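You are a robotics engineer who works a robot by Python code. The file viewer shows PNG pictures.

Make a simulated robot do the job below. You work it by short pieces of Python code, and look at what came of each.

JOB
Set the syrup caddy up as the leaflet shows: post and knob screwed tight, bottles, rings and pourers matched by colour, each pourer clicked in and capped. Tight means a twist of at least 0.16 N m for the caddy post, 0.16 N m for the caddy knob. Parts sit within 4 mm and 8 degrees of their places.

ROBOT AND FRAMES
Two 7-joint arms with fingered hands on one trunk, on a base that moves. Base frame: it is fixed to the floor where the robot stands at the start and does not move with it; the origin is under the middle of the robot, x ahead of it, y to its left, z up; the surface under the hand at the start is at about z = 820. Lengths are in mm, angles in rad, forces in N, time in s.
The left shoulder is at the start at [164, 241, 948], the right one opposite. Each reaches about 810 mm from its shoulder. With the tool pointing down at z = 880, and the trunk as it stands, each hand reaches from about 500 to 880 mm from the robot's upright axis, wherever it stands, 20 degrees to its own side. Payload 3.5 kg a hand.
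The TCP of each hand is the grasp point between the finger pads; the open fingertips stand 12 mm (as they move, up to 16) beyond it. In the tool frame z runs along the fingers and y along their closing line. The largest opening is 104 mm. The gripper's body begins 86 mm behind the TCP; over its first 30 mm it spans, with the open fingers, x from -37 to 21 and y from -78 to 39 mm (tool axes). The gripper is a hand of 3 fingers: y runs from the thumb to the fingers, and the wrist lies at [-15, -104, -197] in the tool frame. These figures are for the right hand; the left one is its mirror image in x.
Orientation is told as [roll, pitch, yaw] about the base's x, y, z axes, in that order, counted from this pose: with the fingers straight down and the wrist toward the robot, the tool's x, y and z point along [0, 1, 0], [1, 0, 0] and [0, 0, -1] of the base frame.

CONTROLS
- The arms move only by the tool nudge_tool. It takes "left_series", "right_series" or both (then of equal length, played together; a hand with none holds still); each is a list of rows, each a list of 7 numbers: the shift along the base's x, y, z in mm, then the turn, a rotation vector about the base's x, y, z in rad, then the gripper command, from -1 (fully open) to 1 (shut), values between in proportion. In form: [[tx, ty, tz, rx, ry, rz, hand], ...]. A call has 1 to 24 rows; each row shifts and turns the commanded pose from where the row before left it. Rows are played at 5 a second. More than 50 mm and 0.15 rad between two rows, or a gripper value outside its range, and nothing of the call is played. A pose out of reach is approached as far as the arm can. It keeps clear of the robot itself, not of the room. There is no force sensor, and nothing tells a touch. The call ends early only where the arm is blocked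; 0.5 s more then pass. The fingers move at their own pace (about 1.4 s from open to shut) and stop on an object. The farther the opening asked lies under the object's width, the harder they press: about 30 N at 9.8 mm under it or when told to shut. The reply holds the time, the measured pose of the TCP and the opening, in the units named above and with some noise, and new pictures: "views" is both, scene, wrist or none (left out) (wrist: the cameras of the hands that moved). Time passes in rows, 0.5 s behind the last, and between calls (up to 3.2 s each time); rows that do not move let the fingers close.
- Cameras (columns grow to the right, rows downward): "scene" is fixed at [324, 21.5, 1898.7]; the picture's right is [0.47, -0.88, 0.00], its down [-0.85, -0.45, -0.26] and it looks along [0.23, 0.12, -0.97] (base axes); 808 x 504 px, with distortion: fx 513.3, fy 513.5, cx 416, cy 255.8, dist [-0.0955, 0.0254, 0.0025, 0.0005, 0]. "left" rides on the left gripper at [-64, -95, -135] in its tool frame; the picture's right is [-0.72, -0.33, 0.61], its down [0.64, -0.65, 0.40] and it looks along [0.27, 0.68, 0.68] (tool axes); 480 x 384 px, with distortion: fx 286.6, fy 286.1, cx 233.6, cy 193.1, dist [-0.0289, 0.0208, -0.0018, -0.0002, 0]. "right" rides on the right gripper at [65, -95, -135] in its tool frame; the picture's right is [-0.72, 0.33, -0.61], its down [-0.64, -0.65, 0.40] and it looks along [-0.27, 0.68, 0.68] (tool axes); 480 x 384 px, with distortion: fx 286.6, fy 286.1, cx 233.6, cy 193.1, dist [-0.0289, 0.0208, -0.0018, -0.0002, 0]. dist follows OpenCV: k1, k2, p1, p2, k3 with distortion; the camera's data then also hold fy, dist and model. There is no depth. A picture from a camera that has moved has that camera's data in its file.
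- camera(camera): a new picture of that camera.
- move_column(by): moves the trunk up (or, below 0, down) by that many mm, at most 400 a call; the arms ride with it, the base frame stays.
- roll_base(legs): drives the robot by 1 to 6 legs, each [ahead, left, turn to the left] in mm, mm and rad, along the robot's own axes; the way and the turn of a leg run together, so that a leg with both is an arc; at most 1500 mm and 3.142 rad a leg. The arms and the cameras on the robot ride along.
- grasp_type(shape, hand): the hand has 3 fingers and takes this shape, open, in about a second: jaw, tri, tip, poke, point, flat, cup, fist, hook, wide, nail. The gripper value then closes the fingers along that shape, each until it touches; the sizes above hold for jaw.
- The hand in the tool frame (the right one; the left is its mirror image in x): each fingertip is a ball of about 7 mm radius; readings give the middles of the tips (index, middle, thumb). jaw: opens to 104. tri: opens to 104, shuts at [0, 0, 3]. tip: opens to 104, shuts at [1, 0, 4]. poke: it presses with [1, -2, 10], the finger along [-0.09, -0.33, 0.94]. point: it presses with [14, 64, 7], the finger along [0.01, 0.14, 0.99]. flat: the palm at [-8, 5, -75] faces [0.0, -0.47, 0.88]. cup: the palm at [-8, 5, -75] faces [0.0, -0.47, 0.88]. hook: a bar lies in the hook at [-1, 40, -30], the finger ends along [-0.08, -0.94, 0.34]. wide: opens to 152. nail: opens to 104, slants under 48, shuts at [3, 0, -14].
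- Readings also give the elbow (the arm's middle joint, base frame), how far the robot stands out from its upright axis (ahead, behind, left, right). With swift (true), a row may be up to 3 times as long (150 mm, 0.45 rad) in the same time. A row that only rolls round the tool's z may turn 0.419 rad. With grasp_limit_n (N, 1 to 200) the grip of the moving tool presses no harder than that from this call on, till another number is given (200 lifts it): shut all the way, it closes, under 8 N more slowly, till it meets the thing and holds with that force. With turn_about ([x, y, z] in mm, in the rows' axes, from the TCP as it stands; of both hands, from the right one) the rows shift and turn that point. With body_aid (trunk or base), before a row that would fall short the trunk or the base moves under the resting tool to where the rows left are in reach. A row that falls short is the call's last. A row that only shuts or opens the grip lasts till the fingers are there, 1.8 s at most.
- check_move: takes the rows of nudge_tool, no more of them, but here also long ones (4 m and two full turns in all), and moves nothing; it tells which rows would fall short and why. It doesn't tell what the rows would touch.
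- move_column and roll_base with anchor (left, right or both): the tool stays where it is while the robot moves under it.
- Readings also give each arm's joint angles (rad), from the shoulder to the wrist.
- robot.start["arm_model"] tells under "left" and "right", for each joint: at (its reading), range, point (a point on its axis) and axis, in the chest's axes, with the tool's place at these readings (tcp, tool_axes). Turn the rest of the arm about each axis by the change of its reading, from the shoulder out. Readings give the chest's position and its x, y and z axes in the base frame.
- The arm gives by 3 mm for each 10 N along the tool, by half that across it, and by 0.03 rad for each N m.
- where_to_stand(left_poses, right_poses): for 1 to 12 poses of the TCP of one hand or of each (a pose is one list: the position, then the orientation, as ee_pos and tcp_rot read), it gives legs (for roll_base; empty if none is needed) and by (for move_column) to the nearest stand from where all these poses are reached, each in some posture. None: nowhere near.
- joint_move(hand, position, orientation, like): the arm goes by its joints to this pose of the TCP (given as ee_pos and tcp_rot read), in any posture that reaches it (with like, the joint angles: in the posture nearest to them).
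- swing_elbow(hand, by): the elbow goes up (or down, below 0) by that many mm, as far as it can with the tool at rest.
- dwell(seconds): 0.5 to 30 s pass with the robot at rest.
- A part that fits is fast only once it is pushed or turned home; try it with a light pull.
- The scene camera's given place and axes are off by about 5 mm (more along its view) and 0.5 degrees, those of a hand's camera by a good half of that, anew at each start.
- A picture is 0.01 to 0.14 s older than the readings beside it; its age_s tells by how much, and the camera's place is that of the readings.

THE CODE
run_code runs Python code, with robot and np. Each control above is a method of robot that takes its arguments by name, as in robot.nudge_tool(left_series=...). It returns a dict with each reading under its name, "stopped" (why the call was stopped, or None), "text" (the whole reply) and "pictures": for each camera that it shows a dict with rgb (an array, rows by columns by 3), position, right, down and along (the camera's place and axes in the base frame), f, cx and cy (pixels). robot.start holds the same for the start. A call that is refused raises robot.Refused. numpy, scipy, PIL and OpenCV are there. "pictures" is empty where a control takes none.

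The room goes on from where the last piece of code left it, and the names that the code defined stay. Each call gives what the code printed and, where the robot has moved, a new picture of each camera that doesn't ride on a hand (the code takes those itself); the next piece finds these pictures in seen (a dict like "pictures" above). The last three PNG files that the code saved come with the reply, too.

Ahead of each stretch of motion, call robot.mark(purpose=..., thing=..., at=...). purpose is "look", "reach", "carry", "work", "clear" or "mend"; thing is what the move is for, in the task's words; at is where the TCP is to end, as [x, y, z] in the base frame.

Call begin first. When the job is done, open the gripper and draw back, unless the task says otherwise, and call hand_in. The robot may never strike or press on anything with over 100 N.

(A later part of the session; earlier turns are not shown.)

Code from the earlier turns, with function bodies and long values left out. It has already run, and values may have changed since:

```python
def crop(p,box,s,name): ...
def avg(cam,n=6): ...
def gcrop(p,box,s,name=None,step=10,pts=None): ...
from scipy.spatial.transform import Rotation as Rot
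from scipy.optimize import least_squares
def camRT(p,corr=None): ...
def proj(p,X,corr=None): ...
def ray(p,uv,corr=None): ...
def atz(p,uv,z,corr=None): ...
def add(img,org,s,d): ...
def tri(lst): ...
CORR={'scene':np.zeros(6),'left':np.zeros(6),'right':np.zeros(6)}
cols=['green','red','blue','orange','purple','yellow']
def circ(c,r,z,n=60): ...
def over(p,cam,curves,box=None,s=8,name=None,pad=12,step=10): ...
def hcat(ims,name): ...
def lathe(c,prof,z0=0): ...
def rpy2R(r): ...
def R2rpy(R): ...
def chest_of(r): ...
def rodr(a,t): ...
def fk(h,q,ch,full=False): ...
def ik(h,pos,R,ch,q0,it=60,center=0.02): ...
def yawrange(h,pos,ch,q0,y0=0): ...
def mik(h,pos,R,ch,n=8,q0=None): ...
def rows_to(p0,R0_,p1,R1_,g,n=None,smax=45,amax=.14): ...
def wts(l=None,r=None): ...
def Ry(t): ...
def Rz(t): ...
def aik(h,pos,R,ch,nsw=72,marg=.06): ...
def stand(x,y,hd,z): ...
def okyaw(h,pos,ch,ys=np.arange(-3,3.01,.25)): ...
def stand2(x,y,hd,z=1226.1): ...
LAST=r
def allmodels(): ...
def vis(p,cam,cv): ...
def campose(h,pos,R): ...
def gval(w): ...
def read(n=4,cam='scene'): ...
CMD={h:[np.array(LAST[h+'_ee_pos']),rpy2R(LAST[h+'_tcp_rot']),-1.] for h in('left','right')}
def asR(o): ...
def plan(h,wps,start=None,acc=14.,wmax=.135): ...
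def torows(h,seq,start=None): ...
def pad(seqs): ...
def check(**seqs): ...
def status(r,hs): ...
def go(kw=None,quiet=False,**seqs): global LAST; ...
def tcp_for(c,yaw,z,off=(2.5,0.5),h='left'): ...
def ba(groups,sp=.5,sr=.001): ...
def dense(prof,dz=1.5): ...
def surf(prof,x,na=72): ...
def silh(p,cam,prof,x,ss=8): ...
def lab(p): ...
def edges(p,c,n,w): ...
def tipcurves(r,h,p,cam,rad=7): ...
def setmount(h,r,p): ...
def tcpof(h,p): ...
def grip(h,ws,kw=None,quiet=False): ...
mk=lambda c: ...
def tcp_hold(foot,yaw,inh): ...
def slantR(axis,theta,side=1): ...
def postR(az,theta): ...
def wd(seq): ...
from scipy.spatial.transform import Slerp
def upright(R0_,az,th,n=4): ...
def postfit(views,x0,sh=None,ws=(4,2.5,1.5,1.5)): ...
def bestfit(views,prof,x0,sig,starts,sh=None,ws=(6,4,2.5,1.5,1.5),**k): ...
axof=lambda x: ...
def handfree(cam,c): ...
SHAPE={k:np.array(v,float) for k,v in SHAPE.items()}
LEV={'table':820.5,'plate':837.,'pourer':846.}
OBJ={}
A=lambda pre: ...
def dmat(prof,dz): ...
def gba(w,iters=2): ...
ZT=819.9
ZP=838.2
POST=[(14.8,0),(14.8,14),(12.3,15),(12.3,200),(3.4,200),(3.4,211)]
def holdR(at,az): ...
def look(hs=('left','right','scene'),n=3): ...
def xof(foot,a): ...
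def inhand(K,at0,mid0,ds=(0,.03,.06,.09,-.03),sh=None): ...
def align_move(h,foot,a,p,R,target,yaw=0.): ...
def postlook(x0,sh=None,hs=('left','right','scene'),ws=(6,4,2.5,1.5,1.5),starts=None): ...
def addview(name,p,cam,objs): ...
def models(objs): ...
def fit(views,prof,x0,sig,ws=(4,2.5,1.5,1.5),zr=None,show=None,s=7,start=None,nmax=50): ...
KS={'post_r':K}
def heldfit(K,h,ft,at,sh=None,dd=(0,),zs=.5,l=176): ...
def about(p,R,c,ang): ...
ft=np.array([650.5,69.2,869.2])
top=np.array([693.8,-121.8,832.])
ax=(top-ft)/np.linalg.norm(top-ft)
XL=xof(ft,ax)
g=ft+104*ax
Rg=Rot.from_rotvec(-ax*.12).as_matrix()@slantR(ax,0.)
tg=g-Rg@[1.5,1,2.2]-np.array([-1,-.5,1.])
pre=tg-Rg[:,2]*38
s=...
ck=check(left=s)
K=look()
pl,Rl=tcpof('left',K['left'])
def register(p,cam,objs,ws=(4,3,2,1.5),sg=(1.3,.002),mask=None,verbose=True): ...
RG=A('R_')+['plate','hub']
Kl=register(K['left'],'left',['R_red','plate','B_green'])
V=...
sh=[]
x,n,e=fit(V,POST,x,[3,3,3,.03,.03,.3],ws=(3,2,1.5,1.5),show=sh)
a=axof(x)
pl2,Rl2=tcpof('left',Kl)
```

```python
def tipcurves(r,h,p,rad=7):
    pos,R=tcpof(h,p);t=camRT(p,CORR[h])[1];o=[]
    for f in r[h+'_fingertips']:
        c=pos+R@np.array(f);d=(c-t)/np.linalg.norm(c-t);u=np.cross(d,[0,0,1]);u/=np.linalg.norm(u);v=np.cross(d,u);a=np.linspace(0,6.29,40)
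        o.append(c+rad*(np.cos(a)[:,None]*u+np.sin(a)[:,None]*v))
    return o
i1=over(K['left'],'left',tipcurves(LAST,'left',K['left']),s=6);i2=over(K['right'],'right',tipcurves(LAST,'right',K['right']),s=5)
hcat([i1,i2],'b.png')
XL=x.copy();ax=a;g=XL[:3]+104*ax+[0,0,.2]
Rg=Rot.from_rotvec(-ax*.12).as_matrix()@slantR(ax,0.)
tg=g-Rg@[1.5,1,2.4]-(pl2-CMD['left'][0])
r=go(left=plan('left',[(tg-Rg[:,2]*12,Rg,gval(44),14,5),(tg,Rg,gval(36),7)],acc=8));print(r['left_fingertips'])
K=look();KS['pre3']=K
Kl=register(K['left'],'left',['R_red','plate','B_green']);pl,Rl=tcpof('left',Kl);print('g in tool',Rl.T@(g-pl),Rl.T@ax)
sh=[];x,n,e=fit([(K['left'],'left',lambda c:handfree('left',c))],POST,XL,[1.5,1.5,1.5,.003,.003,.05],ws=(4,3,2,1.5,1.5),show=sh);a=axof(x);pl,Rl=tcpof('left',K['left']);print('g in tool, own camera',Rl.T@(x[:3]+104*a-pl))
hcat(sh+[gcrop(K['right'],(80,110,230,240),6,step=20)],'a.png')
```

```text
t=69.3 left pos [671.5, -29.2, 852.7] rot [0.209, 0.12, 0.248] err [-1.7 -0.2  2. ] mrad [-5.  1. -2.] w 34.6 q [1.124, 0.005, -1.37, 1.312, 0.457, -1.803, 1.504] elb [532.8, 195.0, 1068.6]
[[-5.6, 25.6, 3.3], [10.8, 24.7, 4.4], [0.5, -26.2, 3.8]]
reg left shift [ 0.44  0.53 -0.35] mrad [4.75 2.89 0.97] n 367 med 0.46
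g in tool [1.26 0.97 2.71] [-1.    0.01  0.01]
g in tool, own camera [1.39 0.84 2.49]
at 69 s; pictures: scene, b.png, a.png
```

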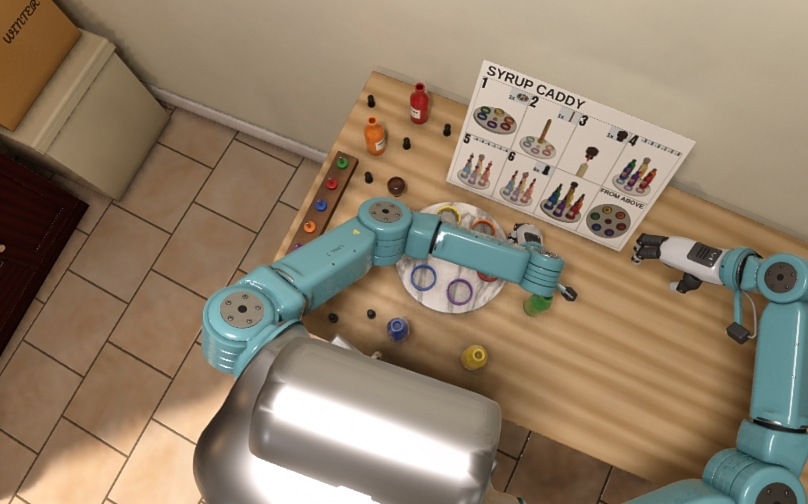

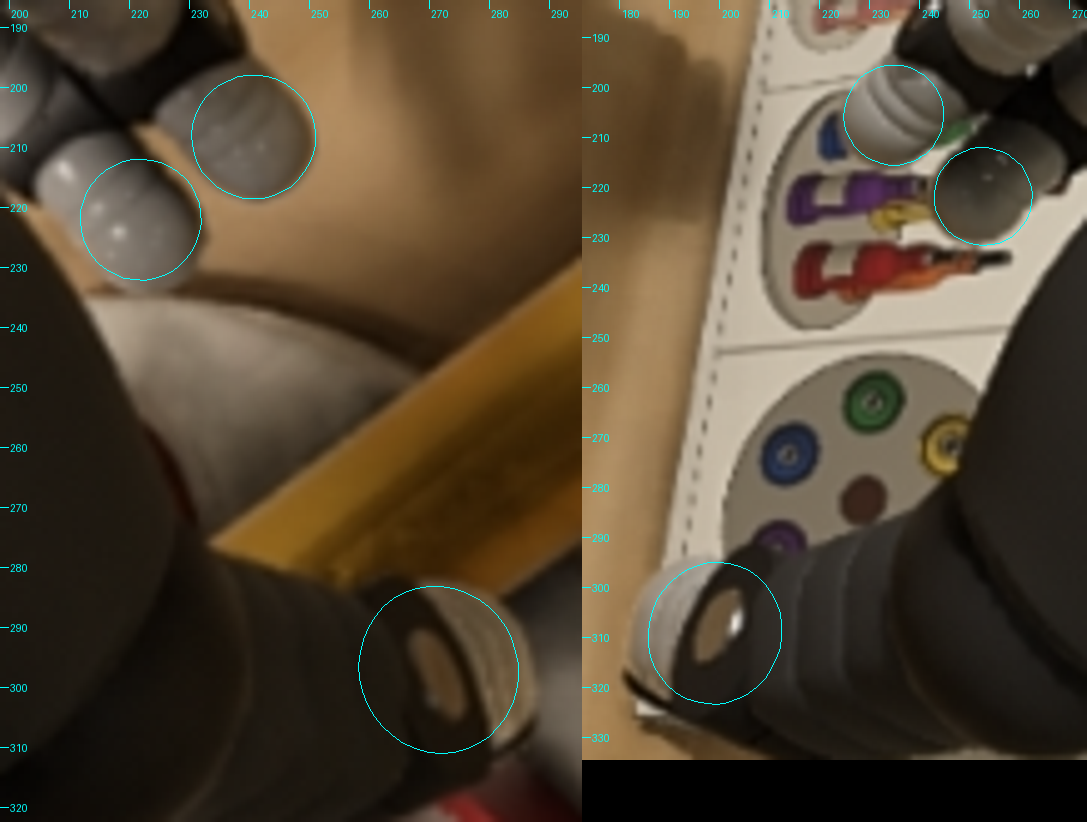

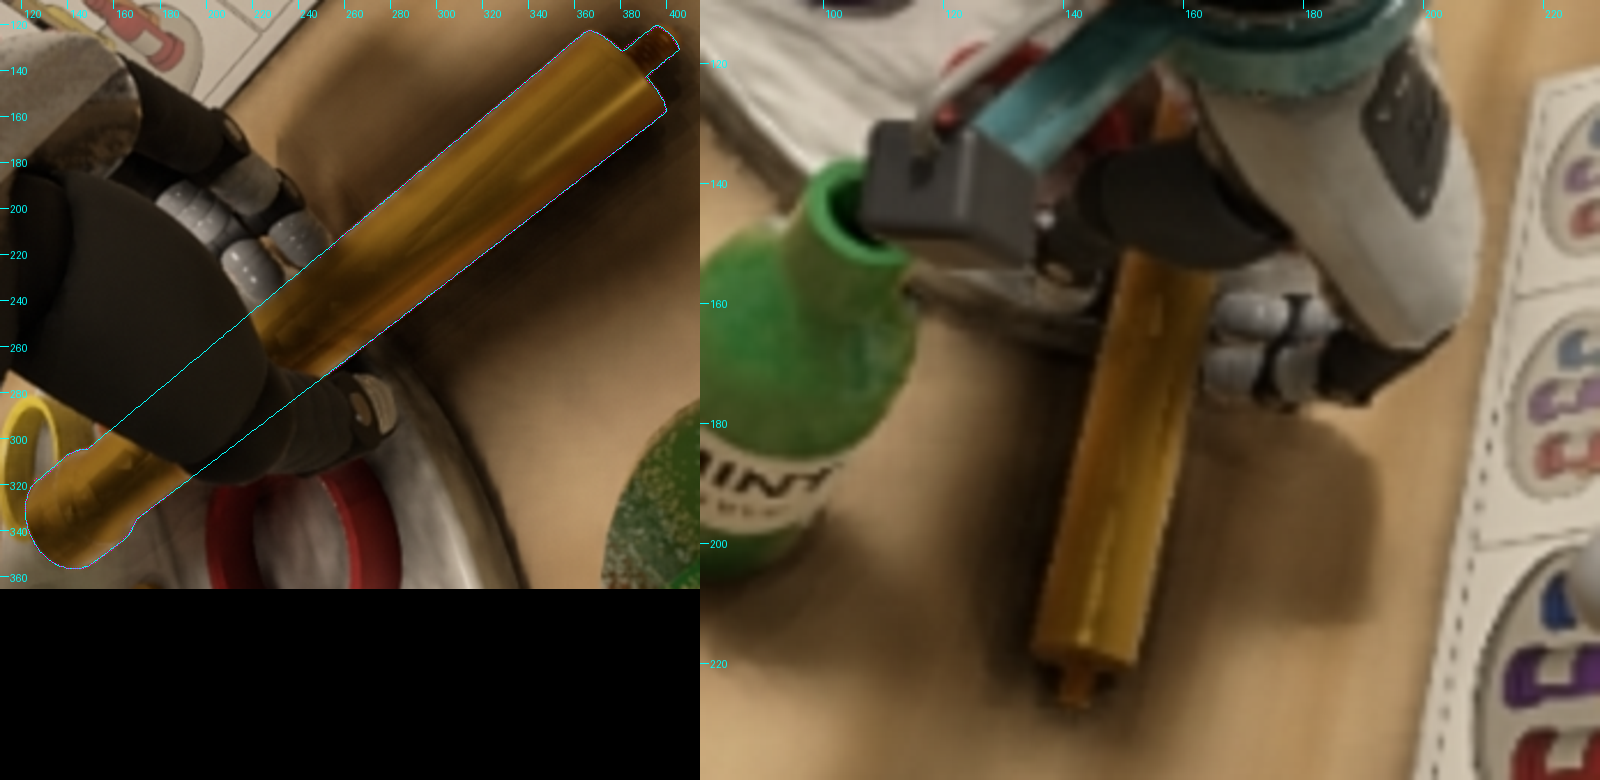

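```python
r=grip('left',[28,0],kw=dict(grasp_limit_n=15));print(r['left_fingertips'])
def own(h,x0,sh=None,sig=(3,3,3,.05,.05,.05),pic=None,mask=True,l=104):
    pic=pic or avg(h,3);p,R=tcpof(h,pic)
    x,n,e=fit([(pic,h,(lambda c:handfree(h,c)) if mask else None)],POST,x0,sig,ws=(6,4,2.5,1.5,1.5),show=sh);a=axof(x)
    print('tool',R.T@(x[:3]+l*a-p),R.T@a*1000,n,round(e,2));return R.T@(x[:3]-p),R.T@a,p,R
sh=[];FT,AT,p,R=own('left',x,sh)
r=go(left=plan('left',[(CMD['left'][0]+[1,0,15],Rg,1,7)],acc=6));print(r['left_fingertips'])
def own2(h,ft,at,sh=None,l=104):
    pic=avg(h,3);p,R=tcpof(h,pic);return own(h,xof(p+R@ft,R@at),sh,pic=pic,l=l)
FT,AT,p,R=own2('left',FT,AT,sh)
r=robot.dwell(seconds=1.5);print(r['time'],r['left_grip_width'],r['left_fingertips'])
FT,AT,p,R=own2('left',FT,AT,sh);hcat(sh,'a.png')
```

```text
t=70.9 left pos [671.6, -29.3, 852.7] rot [0.209, 0.12, 0.248] err [-1.6 -0.3  2. ] mrad [-5.  1. -2.] w 23.1 q [1.124, 0.003, -1.37, 1.312, 0.457, -1.803, 1.504] elb [532.8, 195.0, 1068.6]
[[-5.8, 18.1, 4.1], [10.7, 18.8, 2.5], [-1.5, -16.6, 1.8]]
tool [1.24 1.79 2.54] [-999.77   20.71   -5.07] [407] 0.09
t=72.0 left pos [672.7, -29.6, 867.4] rot [0.209, 0.121, 0.246] err [-1.5 -0.6  1.7] mrad [-5.  2. -4.] w 22.4 q [1.155, 0.012, -1.372, 1.34, 0.49, -1.827, 1.51] elb [537.7, 197.6, 1077.8]
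[[-5.8, 18.1, 4.1], [10.7, 18.8, 2.5], [-0.1, -16.8, 3.0]]
tool [1.97 0.33 0.79] [-998.87  -10.92  -46.24] [352] 0.14
73.5 22.4 [[-5.8, 18.1, 4.1], [10.7, 18.8, 2.5], [-0.1, -16.8, 3.0]]
tool [2.04 0.18 0.59] [-998.72  -12.56  -48.93] [356] 0.14
at 74 s; pictures: scene
```

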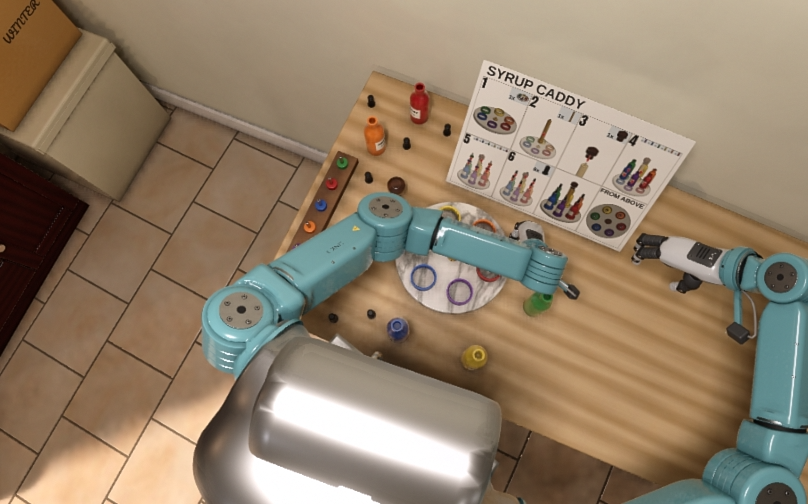

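```python
def both(ft,at,h='left',l=104,sh=None,dd=((0,0),),regl=None,regr=None,scene=True):
    K=look();Kl=register(K['left'],'left',regl,verbose=False) if regl else K['left'];Kr=register(K['right'],'right',regr,verbose=False) if regr else K['right']
    p,R=tcpof(h,Kl if h=='left' else Kr);mid=ft+l*at;best=None
    V=[(Kl,'left',lambda c:handfree('left',c)),(Kr,'right',lambda c:handfree('right',c))]+([(K['scene'],'scene')] if scene else [])
    for d in dd:
        a0=Ry(-d[0])@Rz(d[1])@at
        o=fit(V,POST,xof(p+R@(mid-l*a0),R@a0),[4,4,4,.1,.1,.1],ws=(5,3,2,1.5))
        if best is None or sum(o[1])>sum(best[1]):best=o
    x,n,e=fit(V,POST,best[0],[4,4,4,.1,.1,.1],ws=(1.5,1.5),show=sh);a=axof(x)
    print('foot',x[:3],'axis',a*1000,n,round(e,2),'| tool',R.T@(x[:3]+l*a-p),R.T@a*1000,'| true-cmd',p-CMD[h][0],Rot.from_matrix(R@CMD[h][1].T).as_rotvec()*1000)
    return x,a,p,R,K
sh=[];x,a,p,R,K=both(FT,AT,sh=sh,regl=['R_red','plate','B_green'],regr=['R_blue','R_purple','plate','B_orange','B_green'],scene=False);hcat(sh,'a.png')
FT=R.T@(x[:3]-p);AT=R.T@a
def segdist(p,a,b):
    t=np.clip((p-a)@(b-a)/((b-a)@(b-a)),0,1);return np.linalg.norm(p-a-t*(b-a))
HB=[((0,0,0),30),((5,30,-45),28),((0,-35,-50),25),((8,5,-95),34),((8,-40,-115),42),((10,-68,-150),48),((15,-104,-197),62),((-64,-95,-135),8),((-70,-105,-148),24)]
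def clear(h,seq,obst,balls=HB):
    out={}
    for nm,(a_,b_,r_) in obst.items():
        m=(1e9,)
        for i,(q,Q,_) in enumerate(seq):
            for j,(c,rad) in enumerate(balls):
                c=np.array(c,float)*([1,1,1] if h=='left' else [-1,1,1]);d=segdist(q+Q@c,np.array(a_,float),np.array(b_,float))-rad-r_
                if d<m[0]:m=(int(d),i,j)
        out[nm]=m
    return {k:v for k,v in out.items() if v[0]<45}
def bottle_obst(cs):
    o={}
    for c in cs:
        xy=OBJ['B_'+c][2];z=LEV[OBJ['B_'+c][1]];o[c+'_body']=([*xy,z],[*xy,z+80],21.5);o[c+'_neck']=([*xy,z+80],[*xy,z+116],12)
    return o
AZ=-1.1;Rf=holdR(AT,AZ);Rc=CMD['left'][1];sl=Slerp([0,1],Rot.from_matrix([Rc,Rf]))
hov=np.r_[OBJ['hub'][2],870]-Rf@FT-np.array([-1.2,-.8,1.5])
s=plan('left',[(CMD['left'][0]+[0,0,45],Rc,1,14,20),((668,5,965),sl(.25).as_matrix(),1,45,60),((650,45,1000),sl(.6).as_matrix(),1,45,60),(hov+[4,0,28],Rf,1,45,22),(hov,Rf,1,8)],wmax=.085,acc=8)
print(check(left=s),min(wd(s)),clear('left',s,bottle_obst(cols)))
for q,Q,_ in s[::3]:print(q,'foot',q+Q@FT,'top',q+Q@(FT+210*AT),'wrist',q+Q@[15,-104,-197])
print(clear('left',[(hov-[0,0,28],Rf,0)],bottle_obst(cols)))
```

```text
foot [650.45  72.24 882.73] axis [ 229.19 -952.53 -200.4 ] [367, 155] 0.15 | tool [0.84 2.7  3.99] [-999.86   14.73   -7.42] | true-cmd [-1.64  0.06  0.19] [-5.24  1.6  -4.04]
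(30, 'every row is in reach') 253 {'green_body': (42, 0, 2), 'blue_body': (39, 29, 6), 'blue_neck': (36, 29, 6)}
[674.16 -29.03 869.65] foot [651.65  72.   886.96] top [ 700.66 -127.62  843.91] wrist [ 602.99  -75.2  1076.18]
[673.81 -27.07 913.26] foot [650.77  74.25 927.96] top [ 700.91 -126.13  890.12] wrist [ 600.66  -68.64 1120.08]
[671.03 -11.75 938.29] foot [644.78  89.68 932.28] top [ 701.99 -112.34  935.92] wrist [ 581.87  -17.65 1142.9 ]
[666.89   6.79 965.76] foot [639.05 102.95 934.26] top [700.25 -90.22 989.41] wrist [ 557.17   42.96 1156.81]
[659.9   23.01 980.76] foot [633.25 108.22 925.6 ] top [ 692.87  -64.55 1029.03] wrist [ 530.15   96.12 1147.1 ]
[652.66  39.04 994.74] foot [629.9  108.33 919.29] top [ 682.49  -33.8  1064.66] wrist [ 504.71  141.62 1126.79]
[ 642.22   54.1  1000.29] foot [625.8  103.52 909.18] top [ 666.31    0.32 1087.53] wrist [ 479.03  176.81 1090.64]
[ 629.83   68.58 1000.76] foot [621.8   95.42 899.63] top [ 646.     36.97 1099.87] wrist [ 455.36  200.79 1044.64]
[ 618.84   81.43 1001.18] foot [619.54  87.13 896.39] top [ 626.52   70.99 1105.65] wrist [ 438.22  212.68 1002.2 ]
[612.37  86.28 985.07] foot [616.59  83.96 880.24] top [ 616.59   83.96 1090.24] wrist [430.46 214.86 970.  ]
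{'blue_body': (29, 0, 6), 'blue_neck': (34, 0, 6)}
at 74 s; pictures: scene, a.png
```

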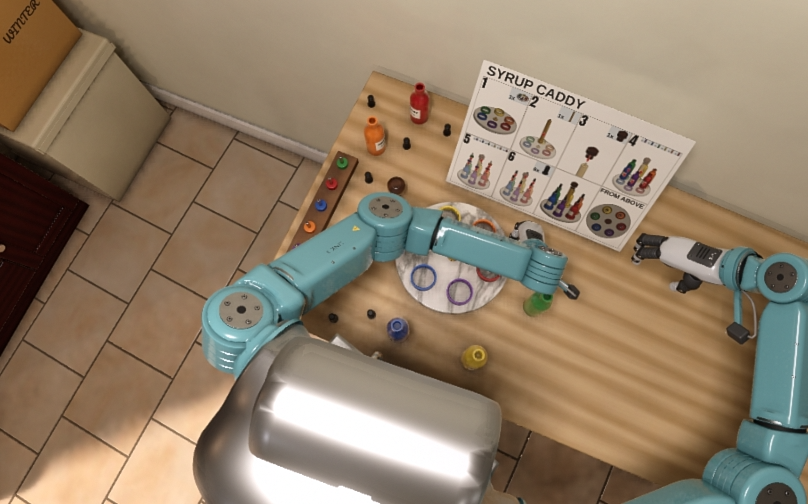

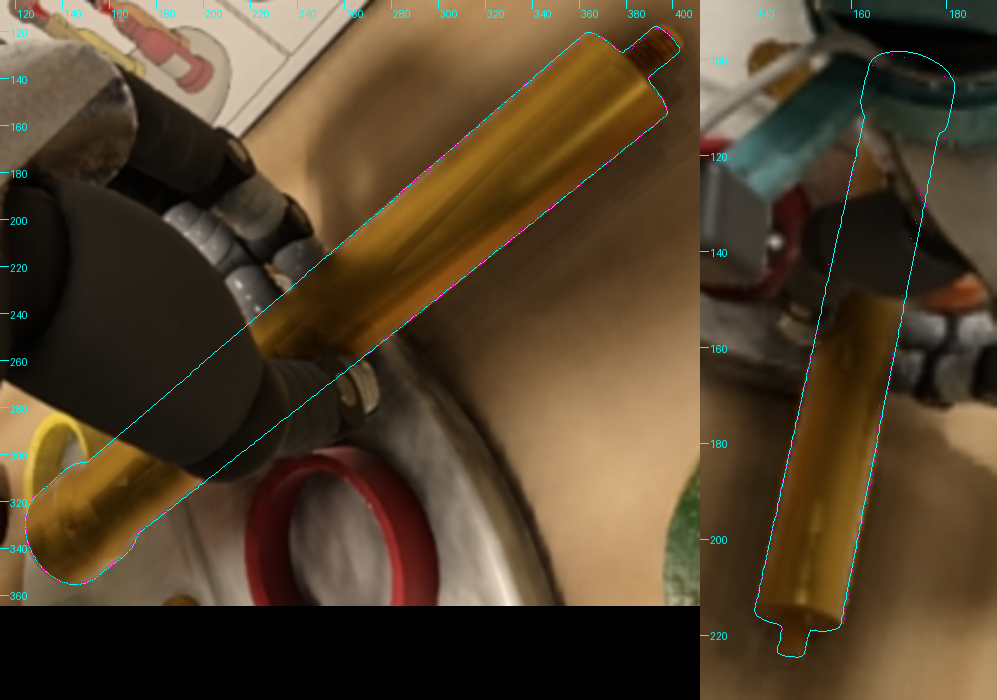

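```python
AZ=-1.2;Rf=holdR(AT,AZ);sl=Slerp([0,1],Rot.from_matrix([Rc,Rf]))
hov=np.r_[OBJ['hub'][2],868]-Rf@FT-np.array([-1.2,-.8,1.5])
s=plan('left',[(CMD['left'][0]+[0,0,45],Rc,1,14,20),((668,5,965),sl(.25).as_matrix(),1,45,60),((650,45,998),sl(.6).as_matrix(),1,45,60),(hov+[4,0,26],Rf,1,45,22),(hov,Rf,1,8)],wmax=.085,acc=8)
ck=check(left=s);print(ck,clear('left',s+[(hov-[0,0,28],Rf,0)],bottle_obst(cols)));assert 'every row' in ck[1]
robot.mark(purpose='carry',thing='caddy post',at=[float(v) for v in hov-[0,0,18]])
r=go(left=s);print(r['left_fingertips'])
sh=[];x,a,p,R,K=both(FT,AT,sh=sh,dd=((0,0),(.04,0),(-.04,0)),regl=RG+['B_red'],regr=RG+['B_green','B_orange']);hcat(sh,'a.png');KS['up2']=K
hcat([gcrop(K['left'],(0,0,480,384),2,step=40),gcrop(K['right'],(0,0,480,384),2,step=40)],'b.png')
```

```text
(30, 'every row is in reach') {'green_body': (42, 0, 2)}
t=80.4 left pos [611.7, 86.2, 972.9] rot [-1.564, -0.015, 0.368] err [ 0.8 -0.5  1.6] mrad [-0. -0. -3.] w 21.9 q [-0.222, 0.606, -0.45, 2.21, -1.108, -0.288, 3.004] elb [250.9, 435.3, 972.2]
[[-5.8, 18.1, 4.1], [10.3, 19.2, 3.8], [0.8, -16.0, 1.8]]
foot [615.2   81.23 865.77] axis [-28.83  37.2  998.89] [399, 164, 68] 0.15 | tool [1.77 1.64 2.04] [-998.6     0.62  -52.91] | true-cmd [-1.03 -0.3   0.08] [ 0.16  0.71 -2.04]
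at 80 s; pictures: scene, a.png, b.png
```

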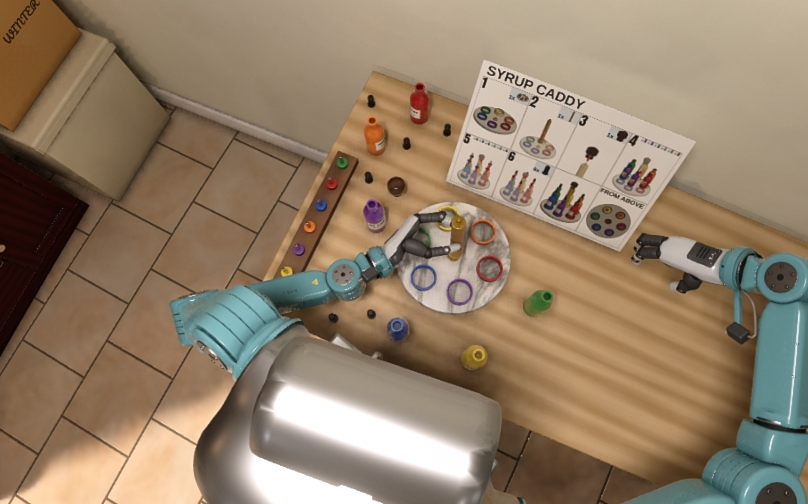

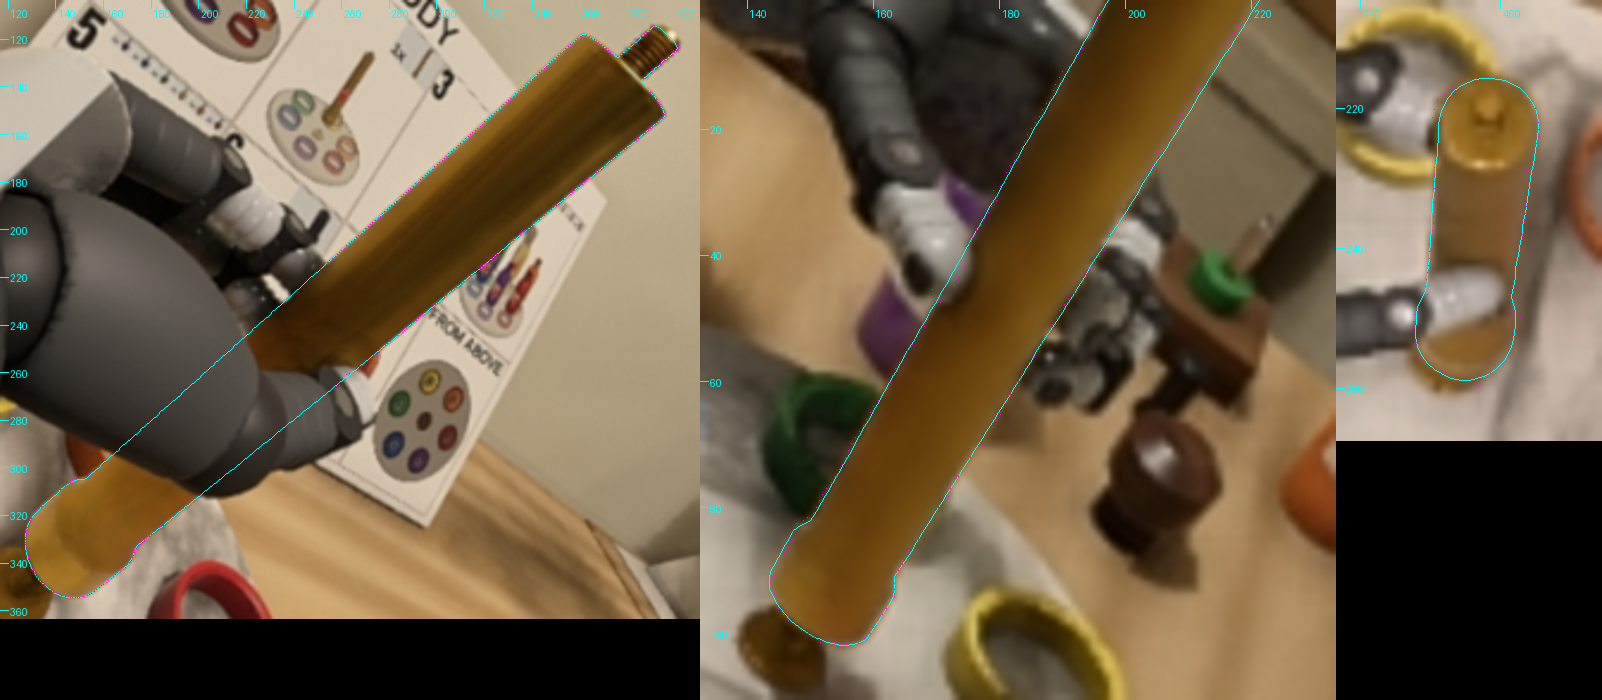

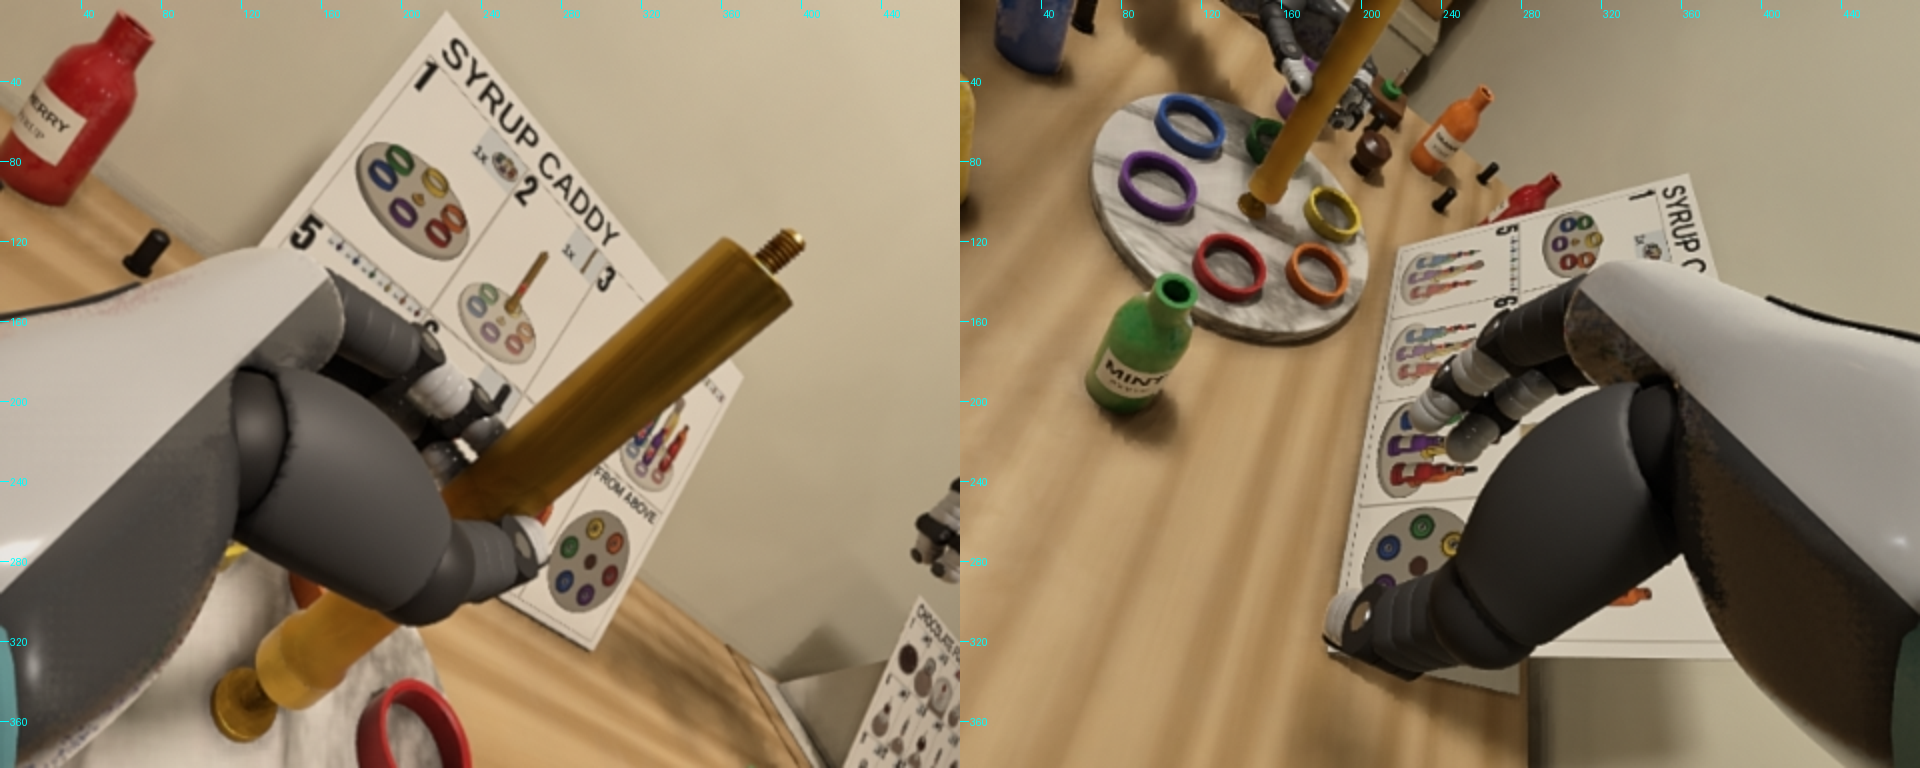

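```python
HUBC=OBJ['hub'][2].copy()
q,Q=align_move('left',x[:3],a,p,R,np.r_[HUBC,859.5],-.03)
s=plan('left',[(q,Q,1,5)],acc=3);ck=check(left=s+[(q-[0,0,18],Q,1)]);print(ck);assert 'every row' in ck[1]
FT=R.T@(x[:3]-p);AT=R.T@a
r=go(left=s);print(r['left_fingertips'])
sh=[];x,a,p,R,K=both(FT,AT,sh=sh,dd=((0,0),(.03,0)),regl=RG+['B_red'],regr=RG+['B_green','B_orange']);hcat(sh,'a.png');KS['up3']=K
cv=lathe(HUBC,[(12.7,ZP),(12.7,ZP+3.5),(3.4,ZP+3.5),(3.4,ZP+15)])
hcat([over(register(K['left'],'left',RG+['B_red']),'left',cv,s=12,pad=20),over(register(K['right'],'right',RG+['B_green']),'right',cv,s=14,pad=16)],'b.png')
```

```text
(7, 'every row is in reach')
t=82.0 left pos [612.1, 83.1, 966.3] rot [-1.52, -0.001, 0.339] err [-0.4 -1.6  1. ] mrad [-2. -0. -1.] w 21.9 q [-0.218, 0.609, -0.433, 2.215, -0.871, -0.265, 2.773] elb [250.2, 434.6, 974.2]
[[-5.8, 18.1, 4.1], [10.3, 19.2, 3.8], [0.8, -16.0, 1.8]]
foot [612.23  83.35 859.73] axis [  -0.01    2.03 1000.  ] [395, 166, 67] 0.18 | tool [1.81 1.64 2.04] [-998.57    0.92  -53.42] | true-cmd [-2.51  0.11  0.35] [-1.32  0.66  0.99]
reg left shift [-0.54 -0.03 -0.42] mrad [1.72 1.29 0.07] n 332 med 0.16
reg right shift [ 0.89  0.95 -0.86] mrad [-0.94  0.28 -1.68] n 982 med 0.22
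at 82 s; pictures: scene, a.png, b.png
```

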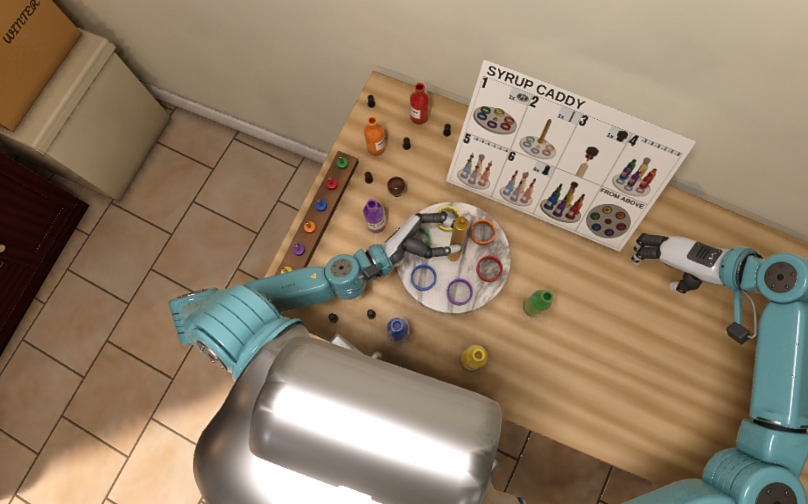

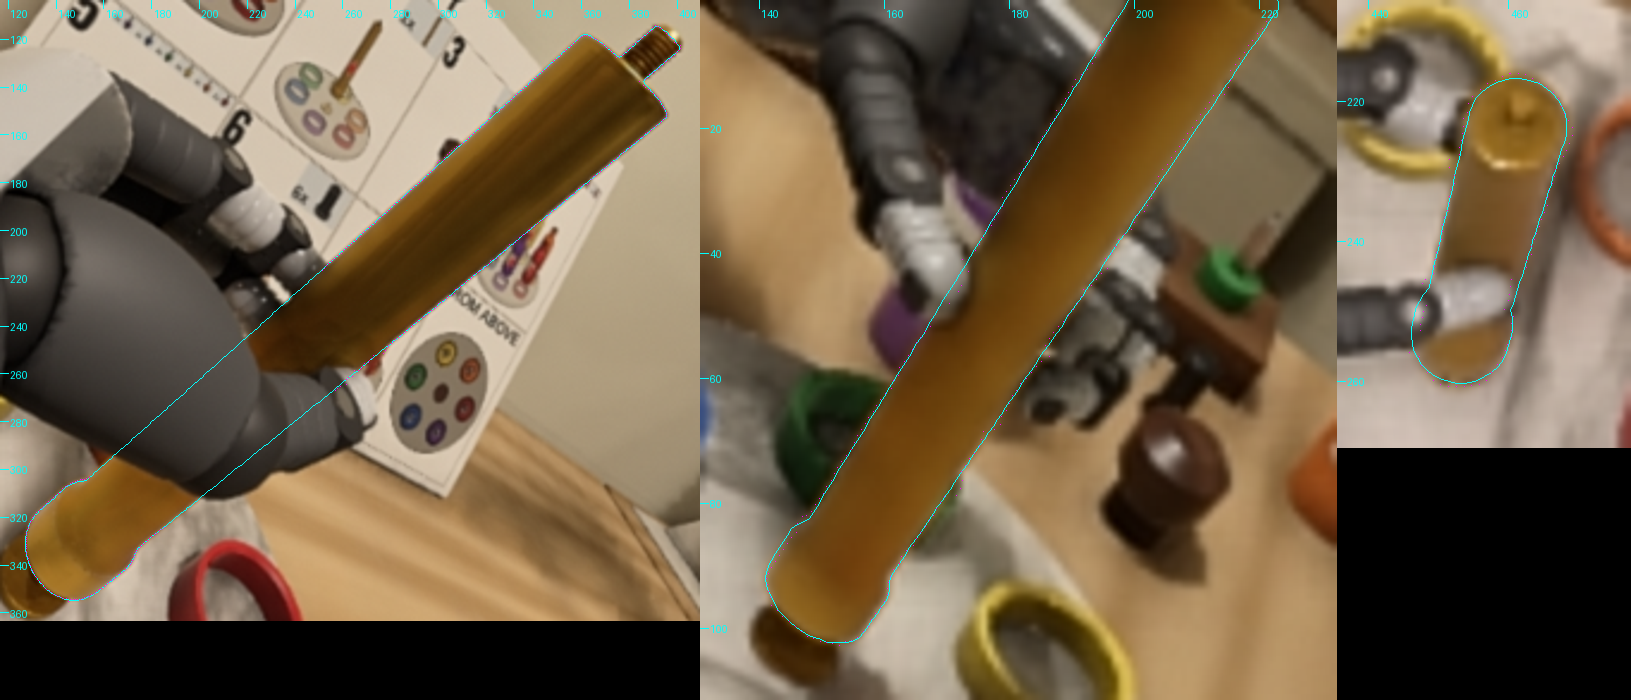

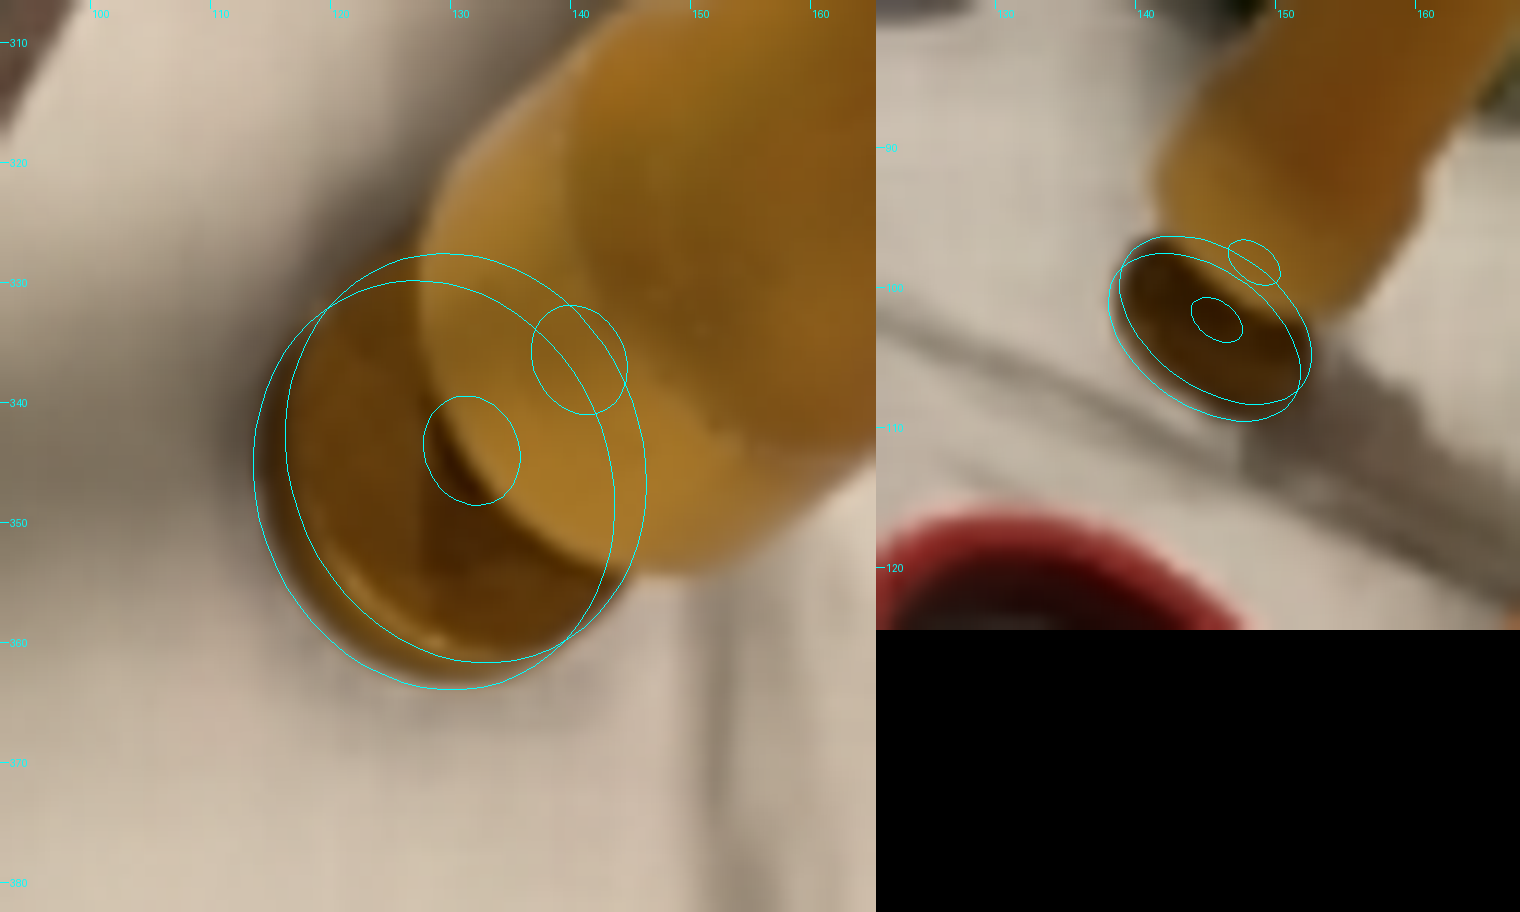

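```python
FT=R.T@(x[:3]-p);AT=R.T@a
d=np.r_[HUBC-x[:2],0];c0=CMD['left'][0].copy();Q=CMD['left'][1]
r=go(left=plan('left',[(c0+d+[0,0,-2.5],Q,1,3,1),(c0+d+[0,0,-9],Q,1,3)],acc=2));print(r['left_fingertips'])
sh=[];x,a,p,R,K=both(FT,AT,sh=sh,dd=((0,0),(.03,0),(-.03,0)),regl=RG+['B_red'],regr=RG+['B_green','B_orange']);hcat(sh,'a.png');KS['up4']=K
```

```text
t=83.2 left pos [613.2, 83.2, 958.6] rot [-1.52, -0.003, 0.339] err [-0.8 -1.3  2.3] mrad [-1. -2. -1.] w 21.5 q [-0.241, 0.546, -0.391, 2.183, -0.805, -0.201, 2.669] elb [237.9, 419.3, 969.0]
[[-5.8, 18.1, 4.1], [9.6, 18.7, 4.6], [0.8, -16.0, 1.8]]
foot [613.73  83.97 851.93] axis [  3.8  -12.77 999.91] [396, 184, 74] 0.16 | tool [1.75 1.52 2.02] [-999.26    0.18  -38.49] | true-cmd [-1.98 -0.6   1.48] [-0.86  0.17  1.46]
at 83 s; pictures: scene, a.png
```

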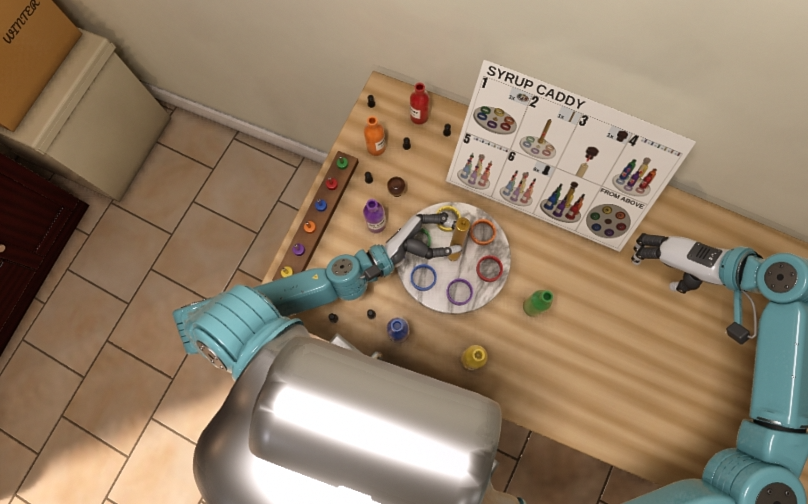

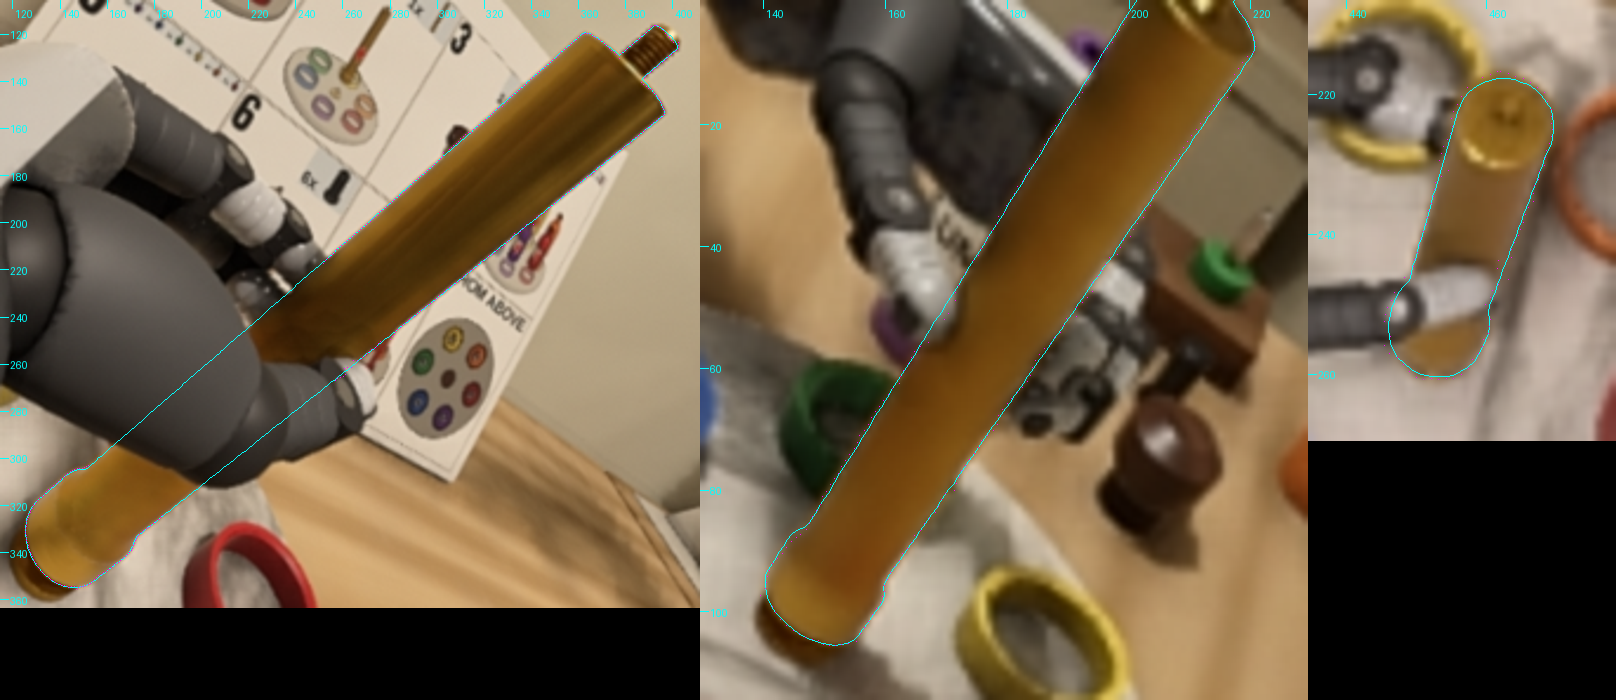

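```python
FT=R.T@(x[:3]-p);AT=R.T@a
r=go(left=plan('left',[(CMD['left'][0]+[-.3,1.2,-4],Q,1,2)],acc=2));print(r['left_fingertips'])
sh=[];x,a,p,R,K=both(FT,AT,sh=sh,dd=((0,0),(.02,0),(-.02,0)),regl=RG+['B_red'],regr=RG+['B_green','B_orange']);hcat(sh,'a.png');KS['up5']=K
```

```text
t=84.2 left pos [613.6, 83.4, 953.2] rot [-1.52, 0.0, 0.341] err [-0.1 -2.3  0.9] mrad [-2.  1.  1.] w 21.4 q [-0.248, 0.534, -0.379, 2.168, -0.812, -0.18, 2.67] elb [237.7, 419.0, 966.2]
[[-5.8, 18.1, 4.1], [9.7, 17.3, 3.9], [0.8, -16.0, 1.8]]
foot [613.88  83.29 847.44] axis [  -0.2    -1.01 1000.  ] [397, 193, 68] 0.17 | tool [2.06 1.13 2.24] [-998.76    0.15  -49.75] | true-cmd [-1.64 -0.92  1.32] [-2.   -0.03 -0.39]
at 84 s; pictures: scene, a.png
```

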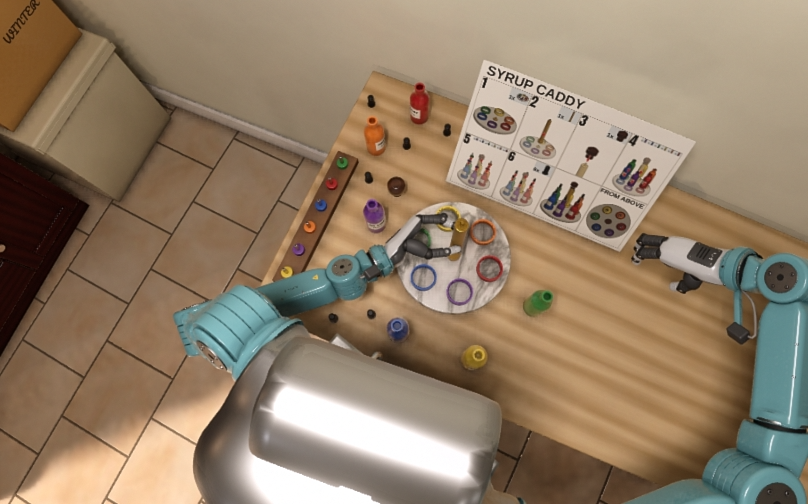

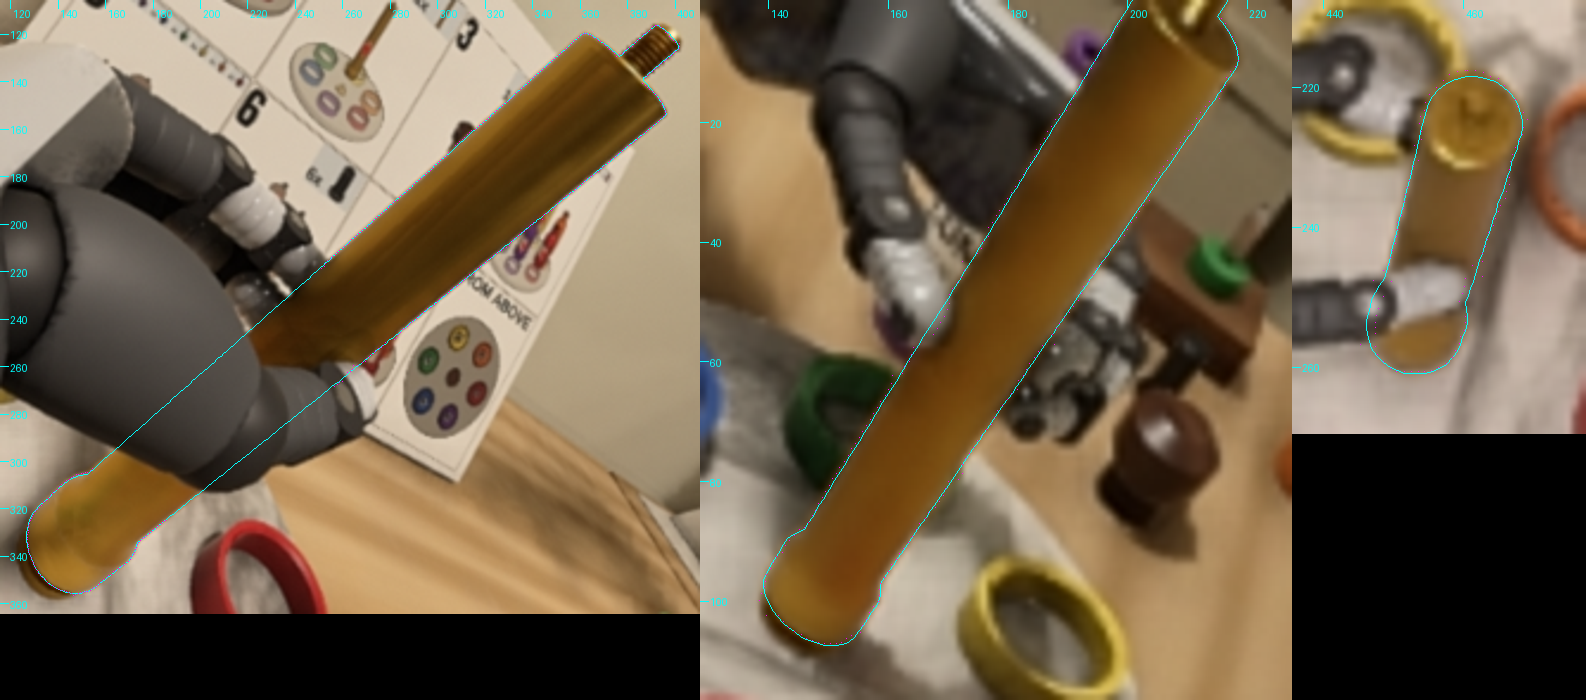

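```python
FT=R.T@(x[:3]-p);AT=R.T@a
r=go(left=plan('left',[(CMD['left'][0]+[0,0,-4],Q,1,2)],acc=2));print(r['left_fingertips'])
sh=[];x,a,p,R,K=both(FT,AT,sh=sh,regl=RG+['B_red'],regr=RG+['B_green','B_orange']);KS['up6']=K
hcat([gcrop(KS[k]['right'],(125,75,175,125),9,step=20) for k in('up4','up5','up6')],'a.png')
```

```text
t=85.2 left pos [614.0, 83.9, 953.5] rot [-1.524, -0.003, 0.339] err [ 0.3 -1.8  5.2] mrad [-5. -3. -1.] w 21.3 q [-0.255, 0.517, -0.367, 2.159, -0.822, -0.159, 2.667] elb [236.0, 415.6, 965.9]
[[-5.8, 18.1, 4.1], [9.7, 17.3, 3.9], [-1.2, -16.2, 1.8]]
foot [613.79  83.34 847.57] axis [   0.14   -1.39 1000.  ] [395, 186, 69] 0.17 | tool [0.84 1.18 2.34] [-998.92    2.8   -46.39] | true-cmd [-1.8  -0.78  4.23] [-3.91 -3.3   0.52]
at 85 s; pictures: scene, a.png
```

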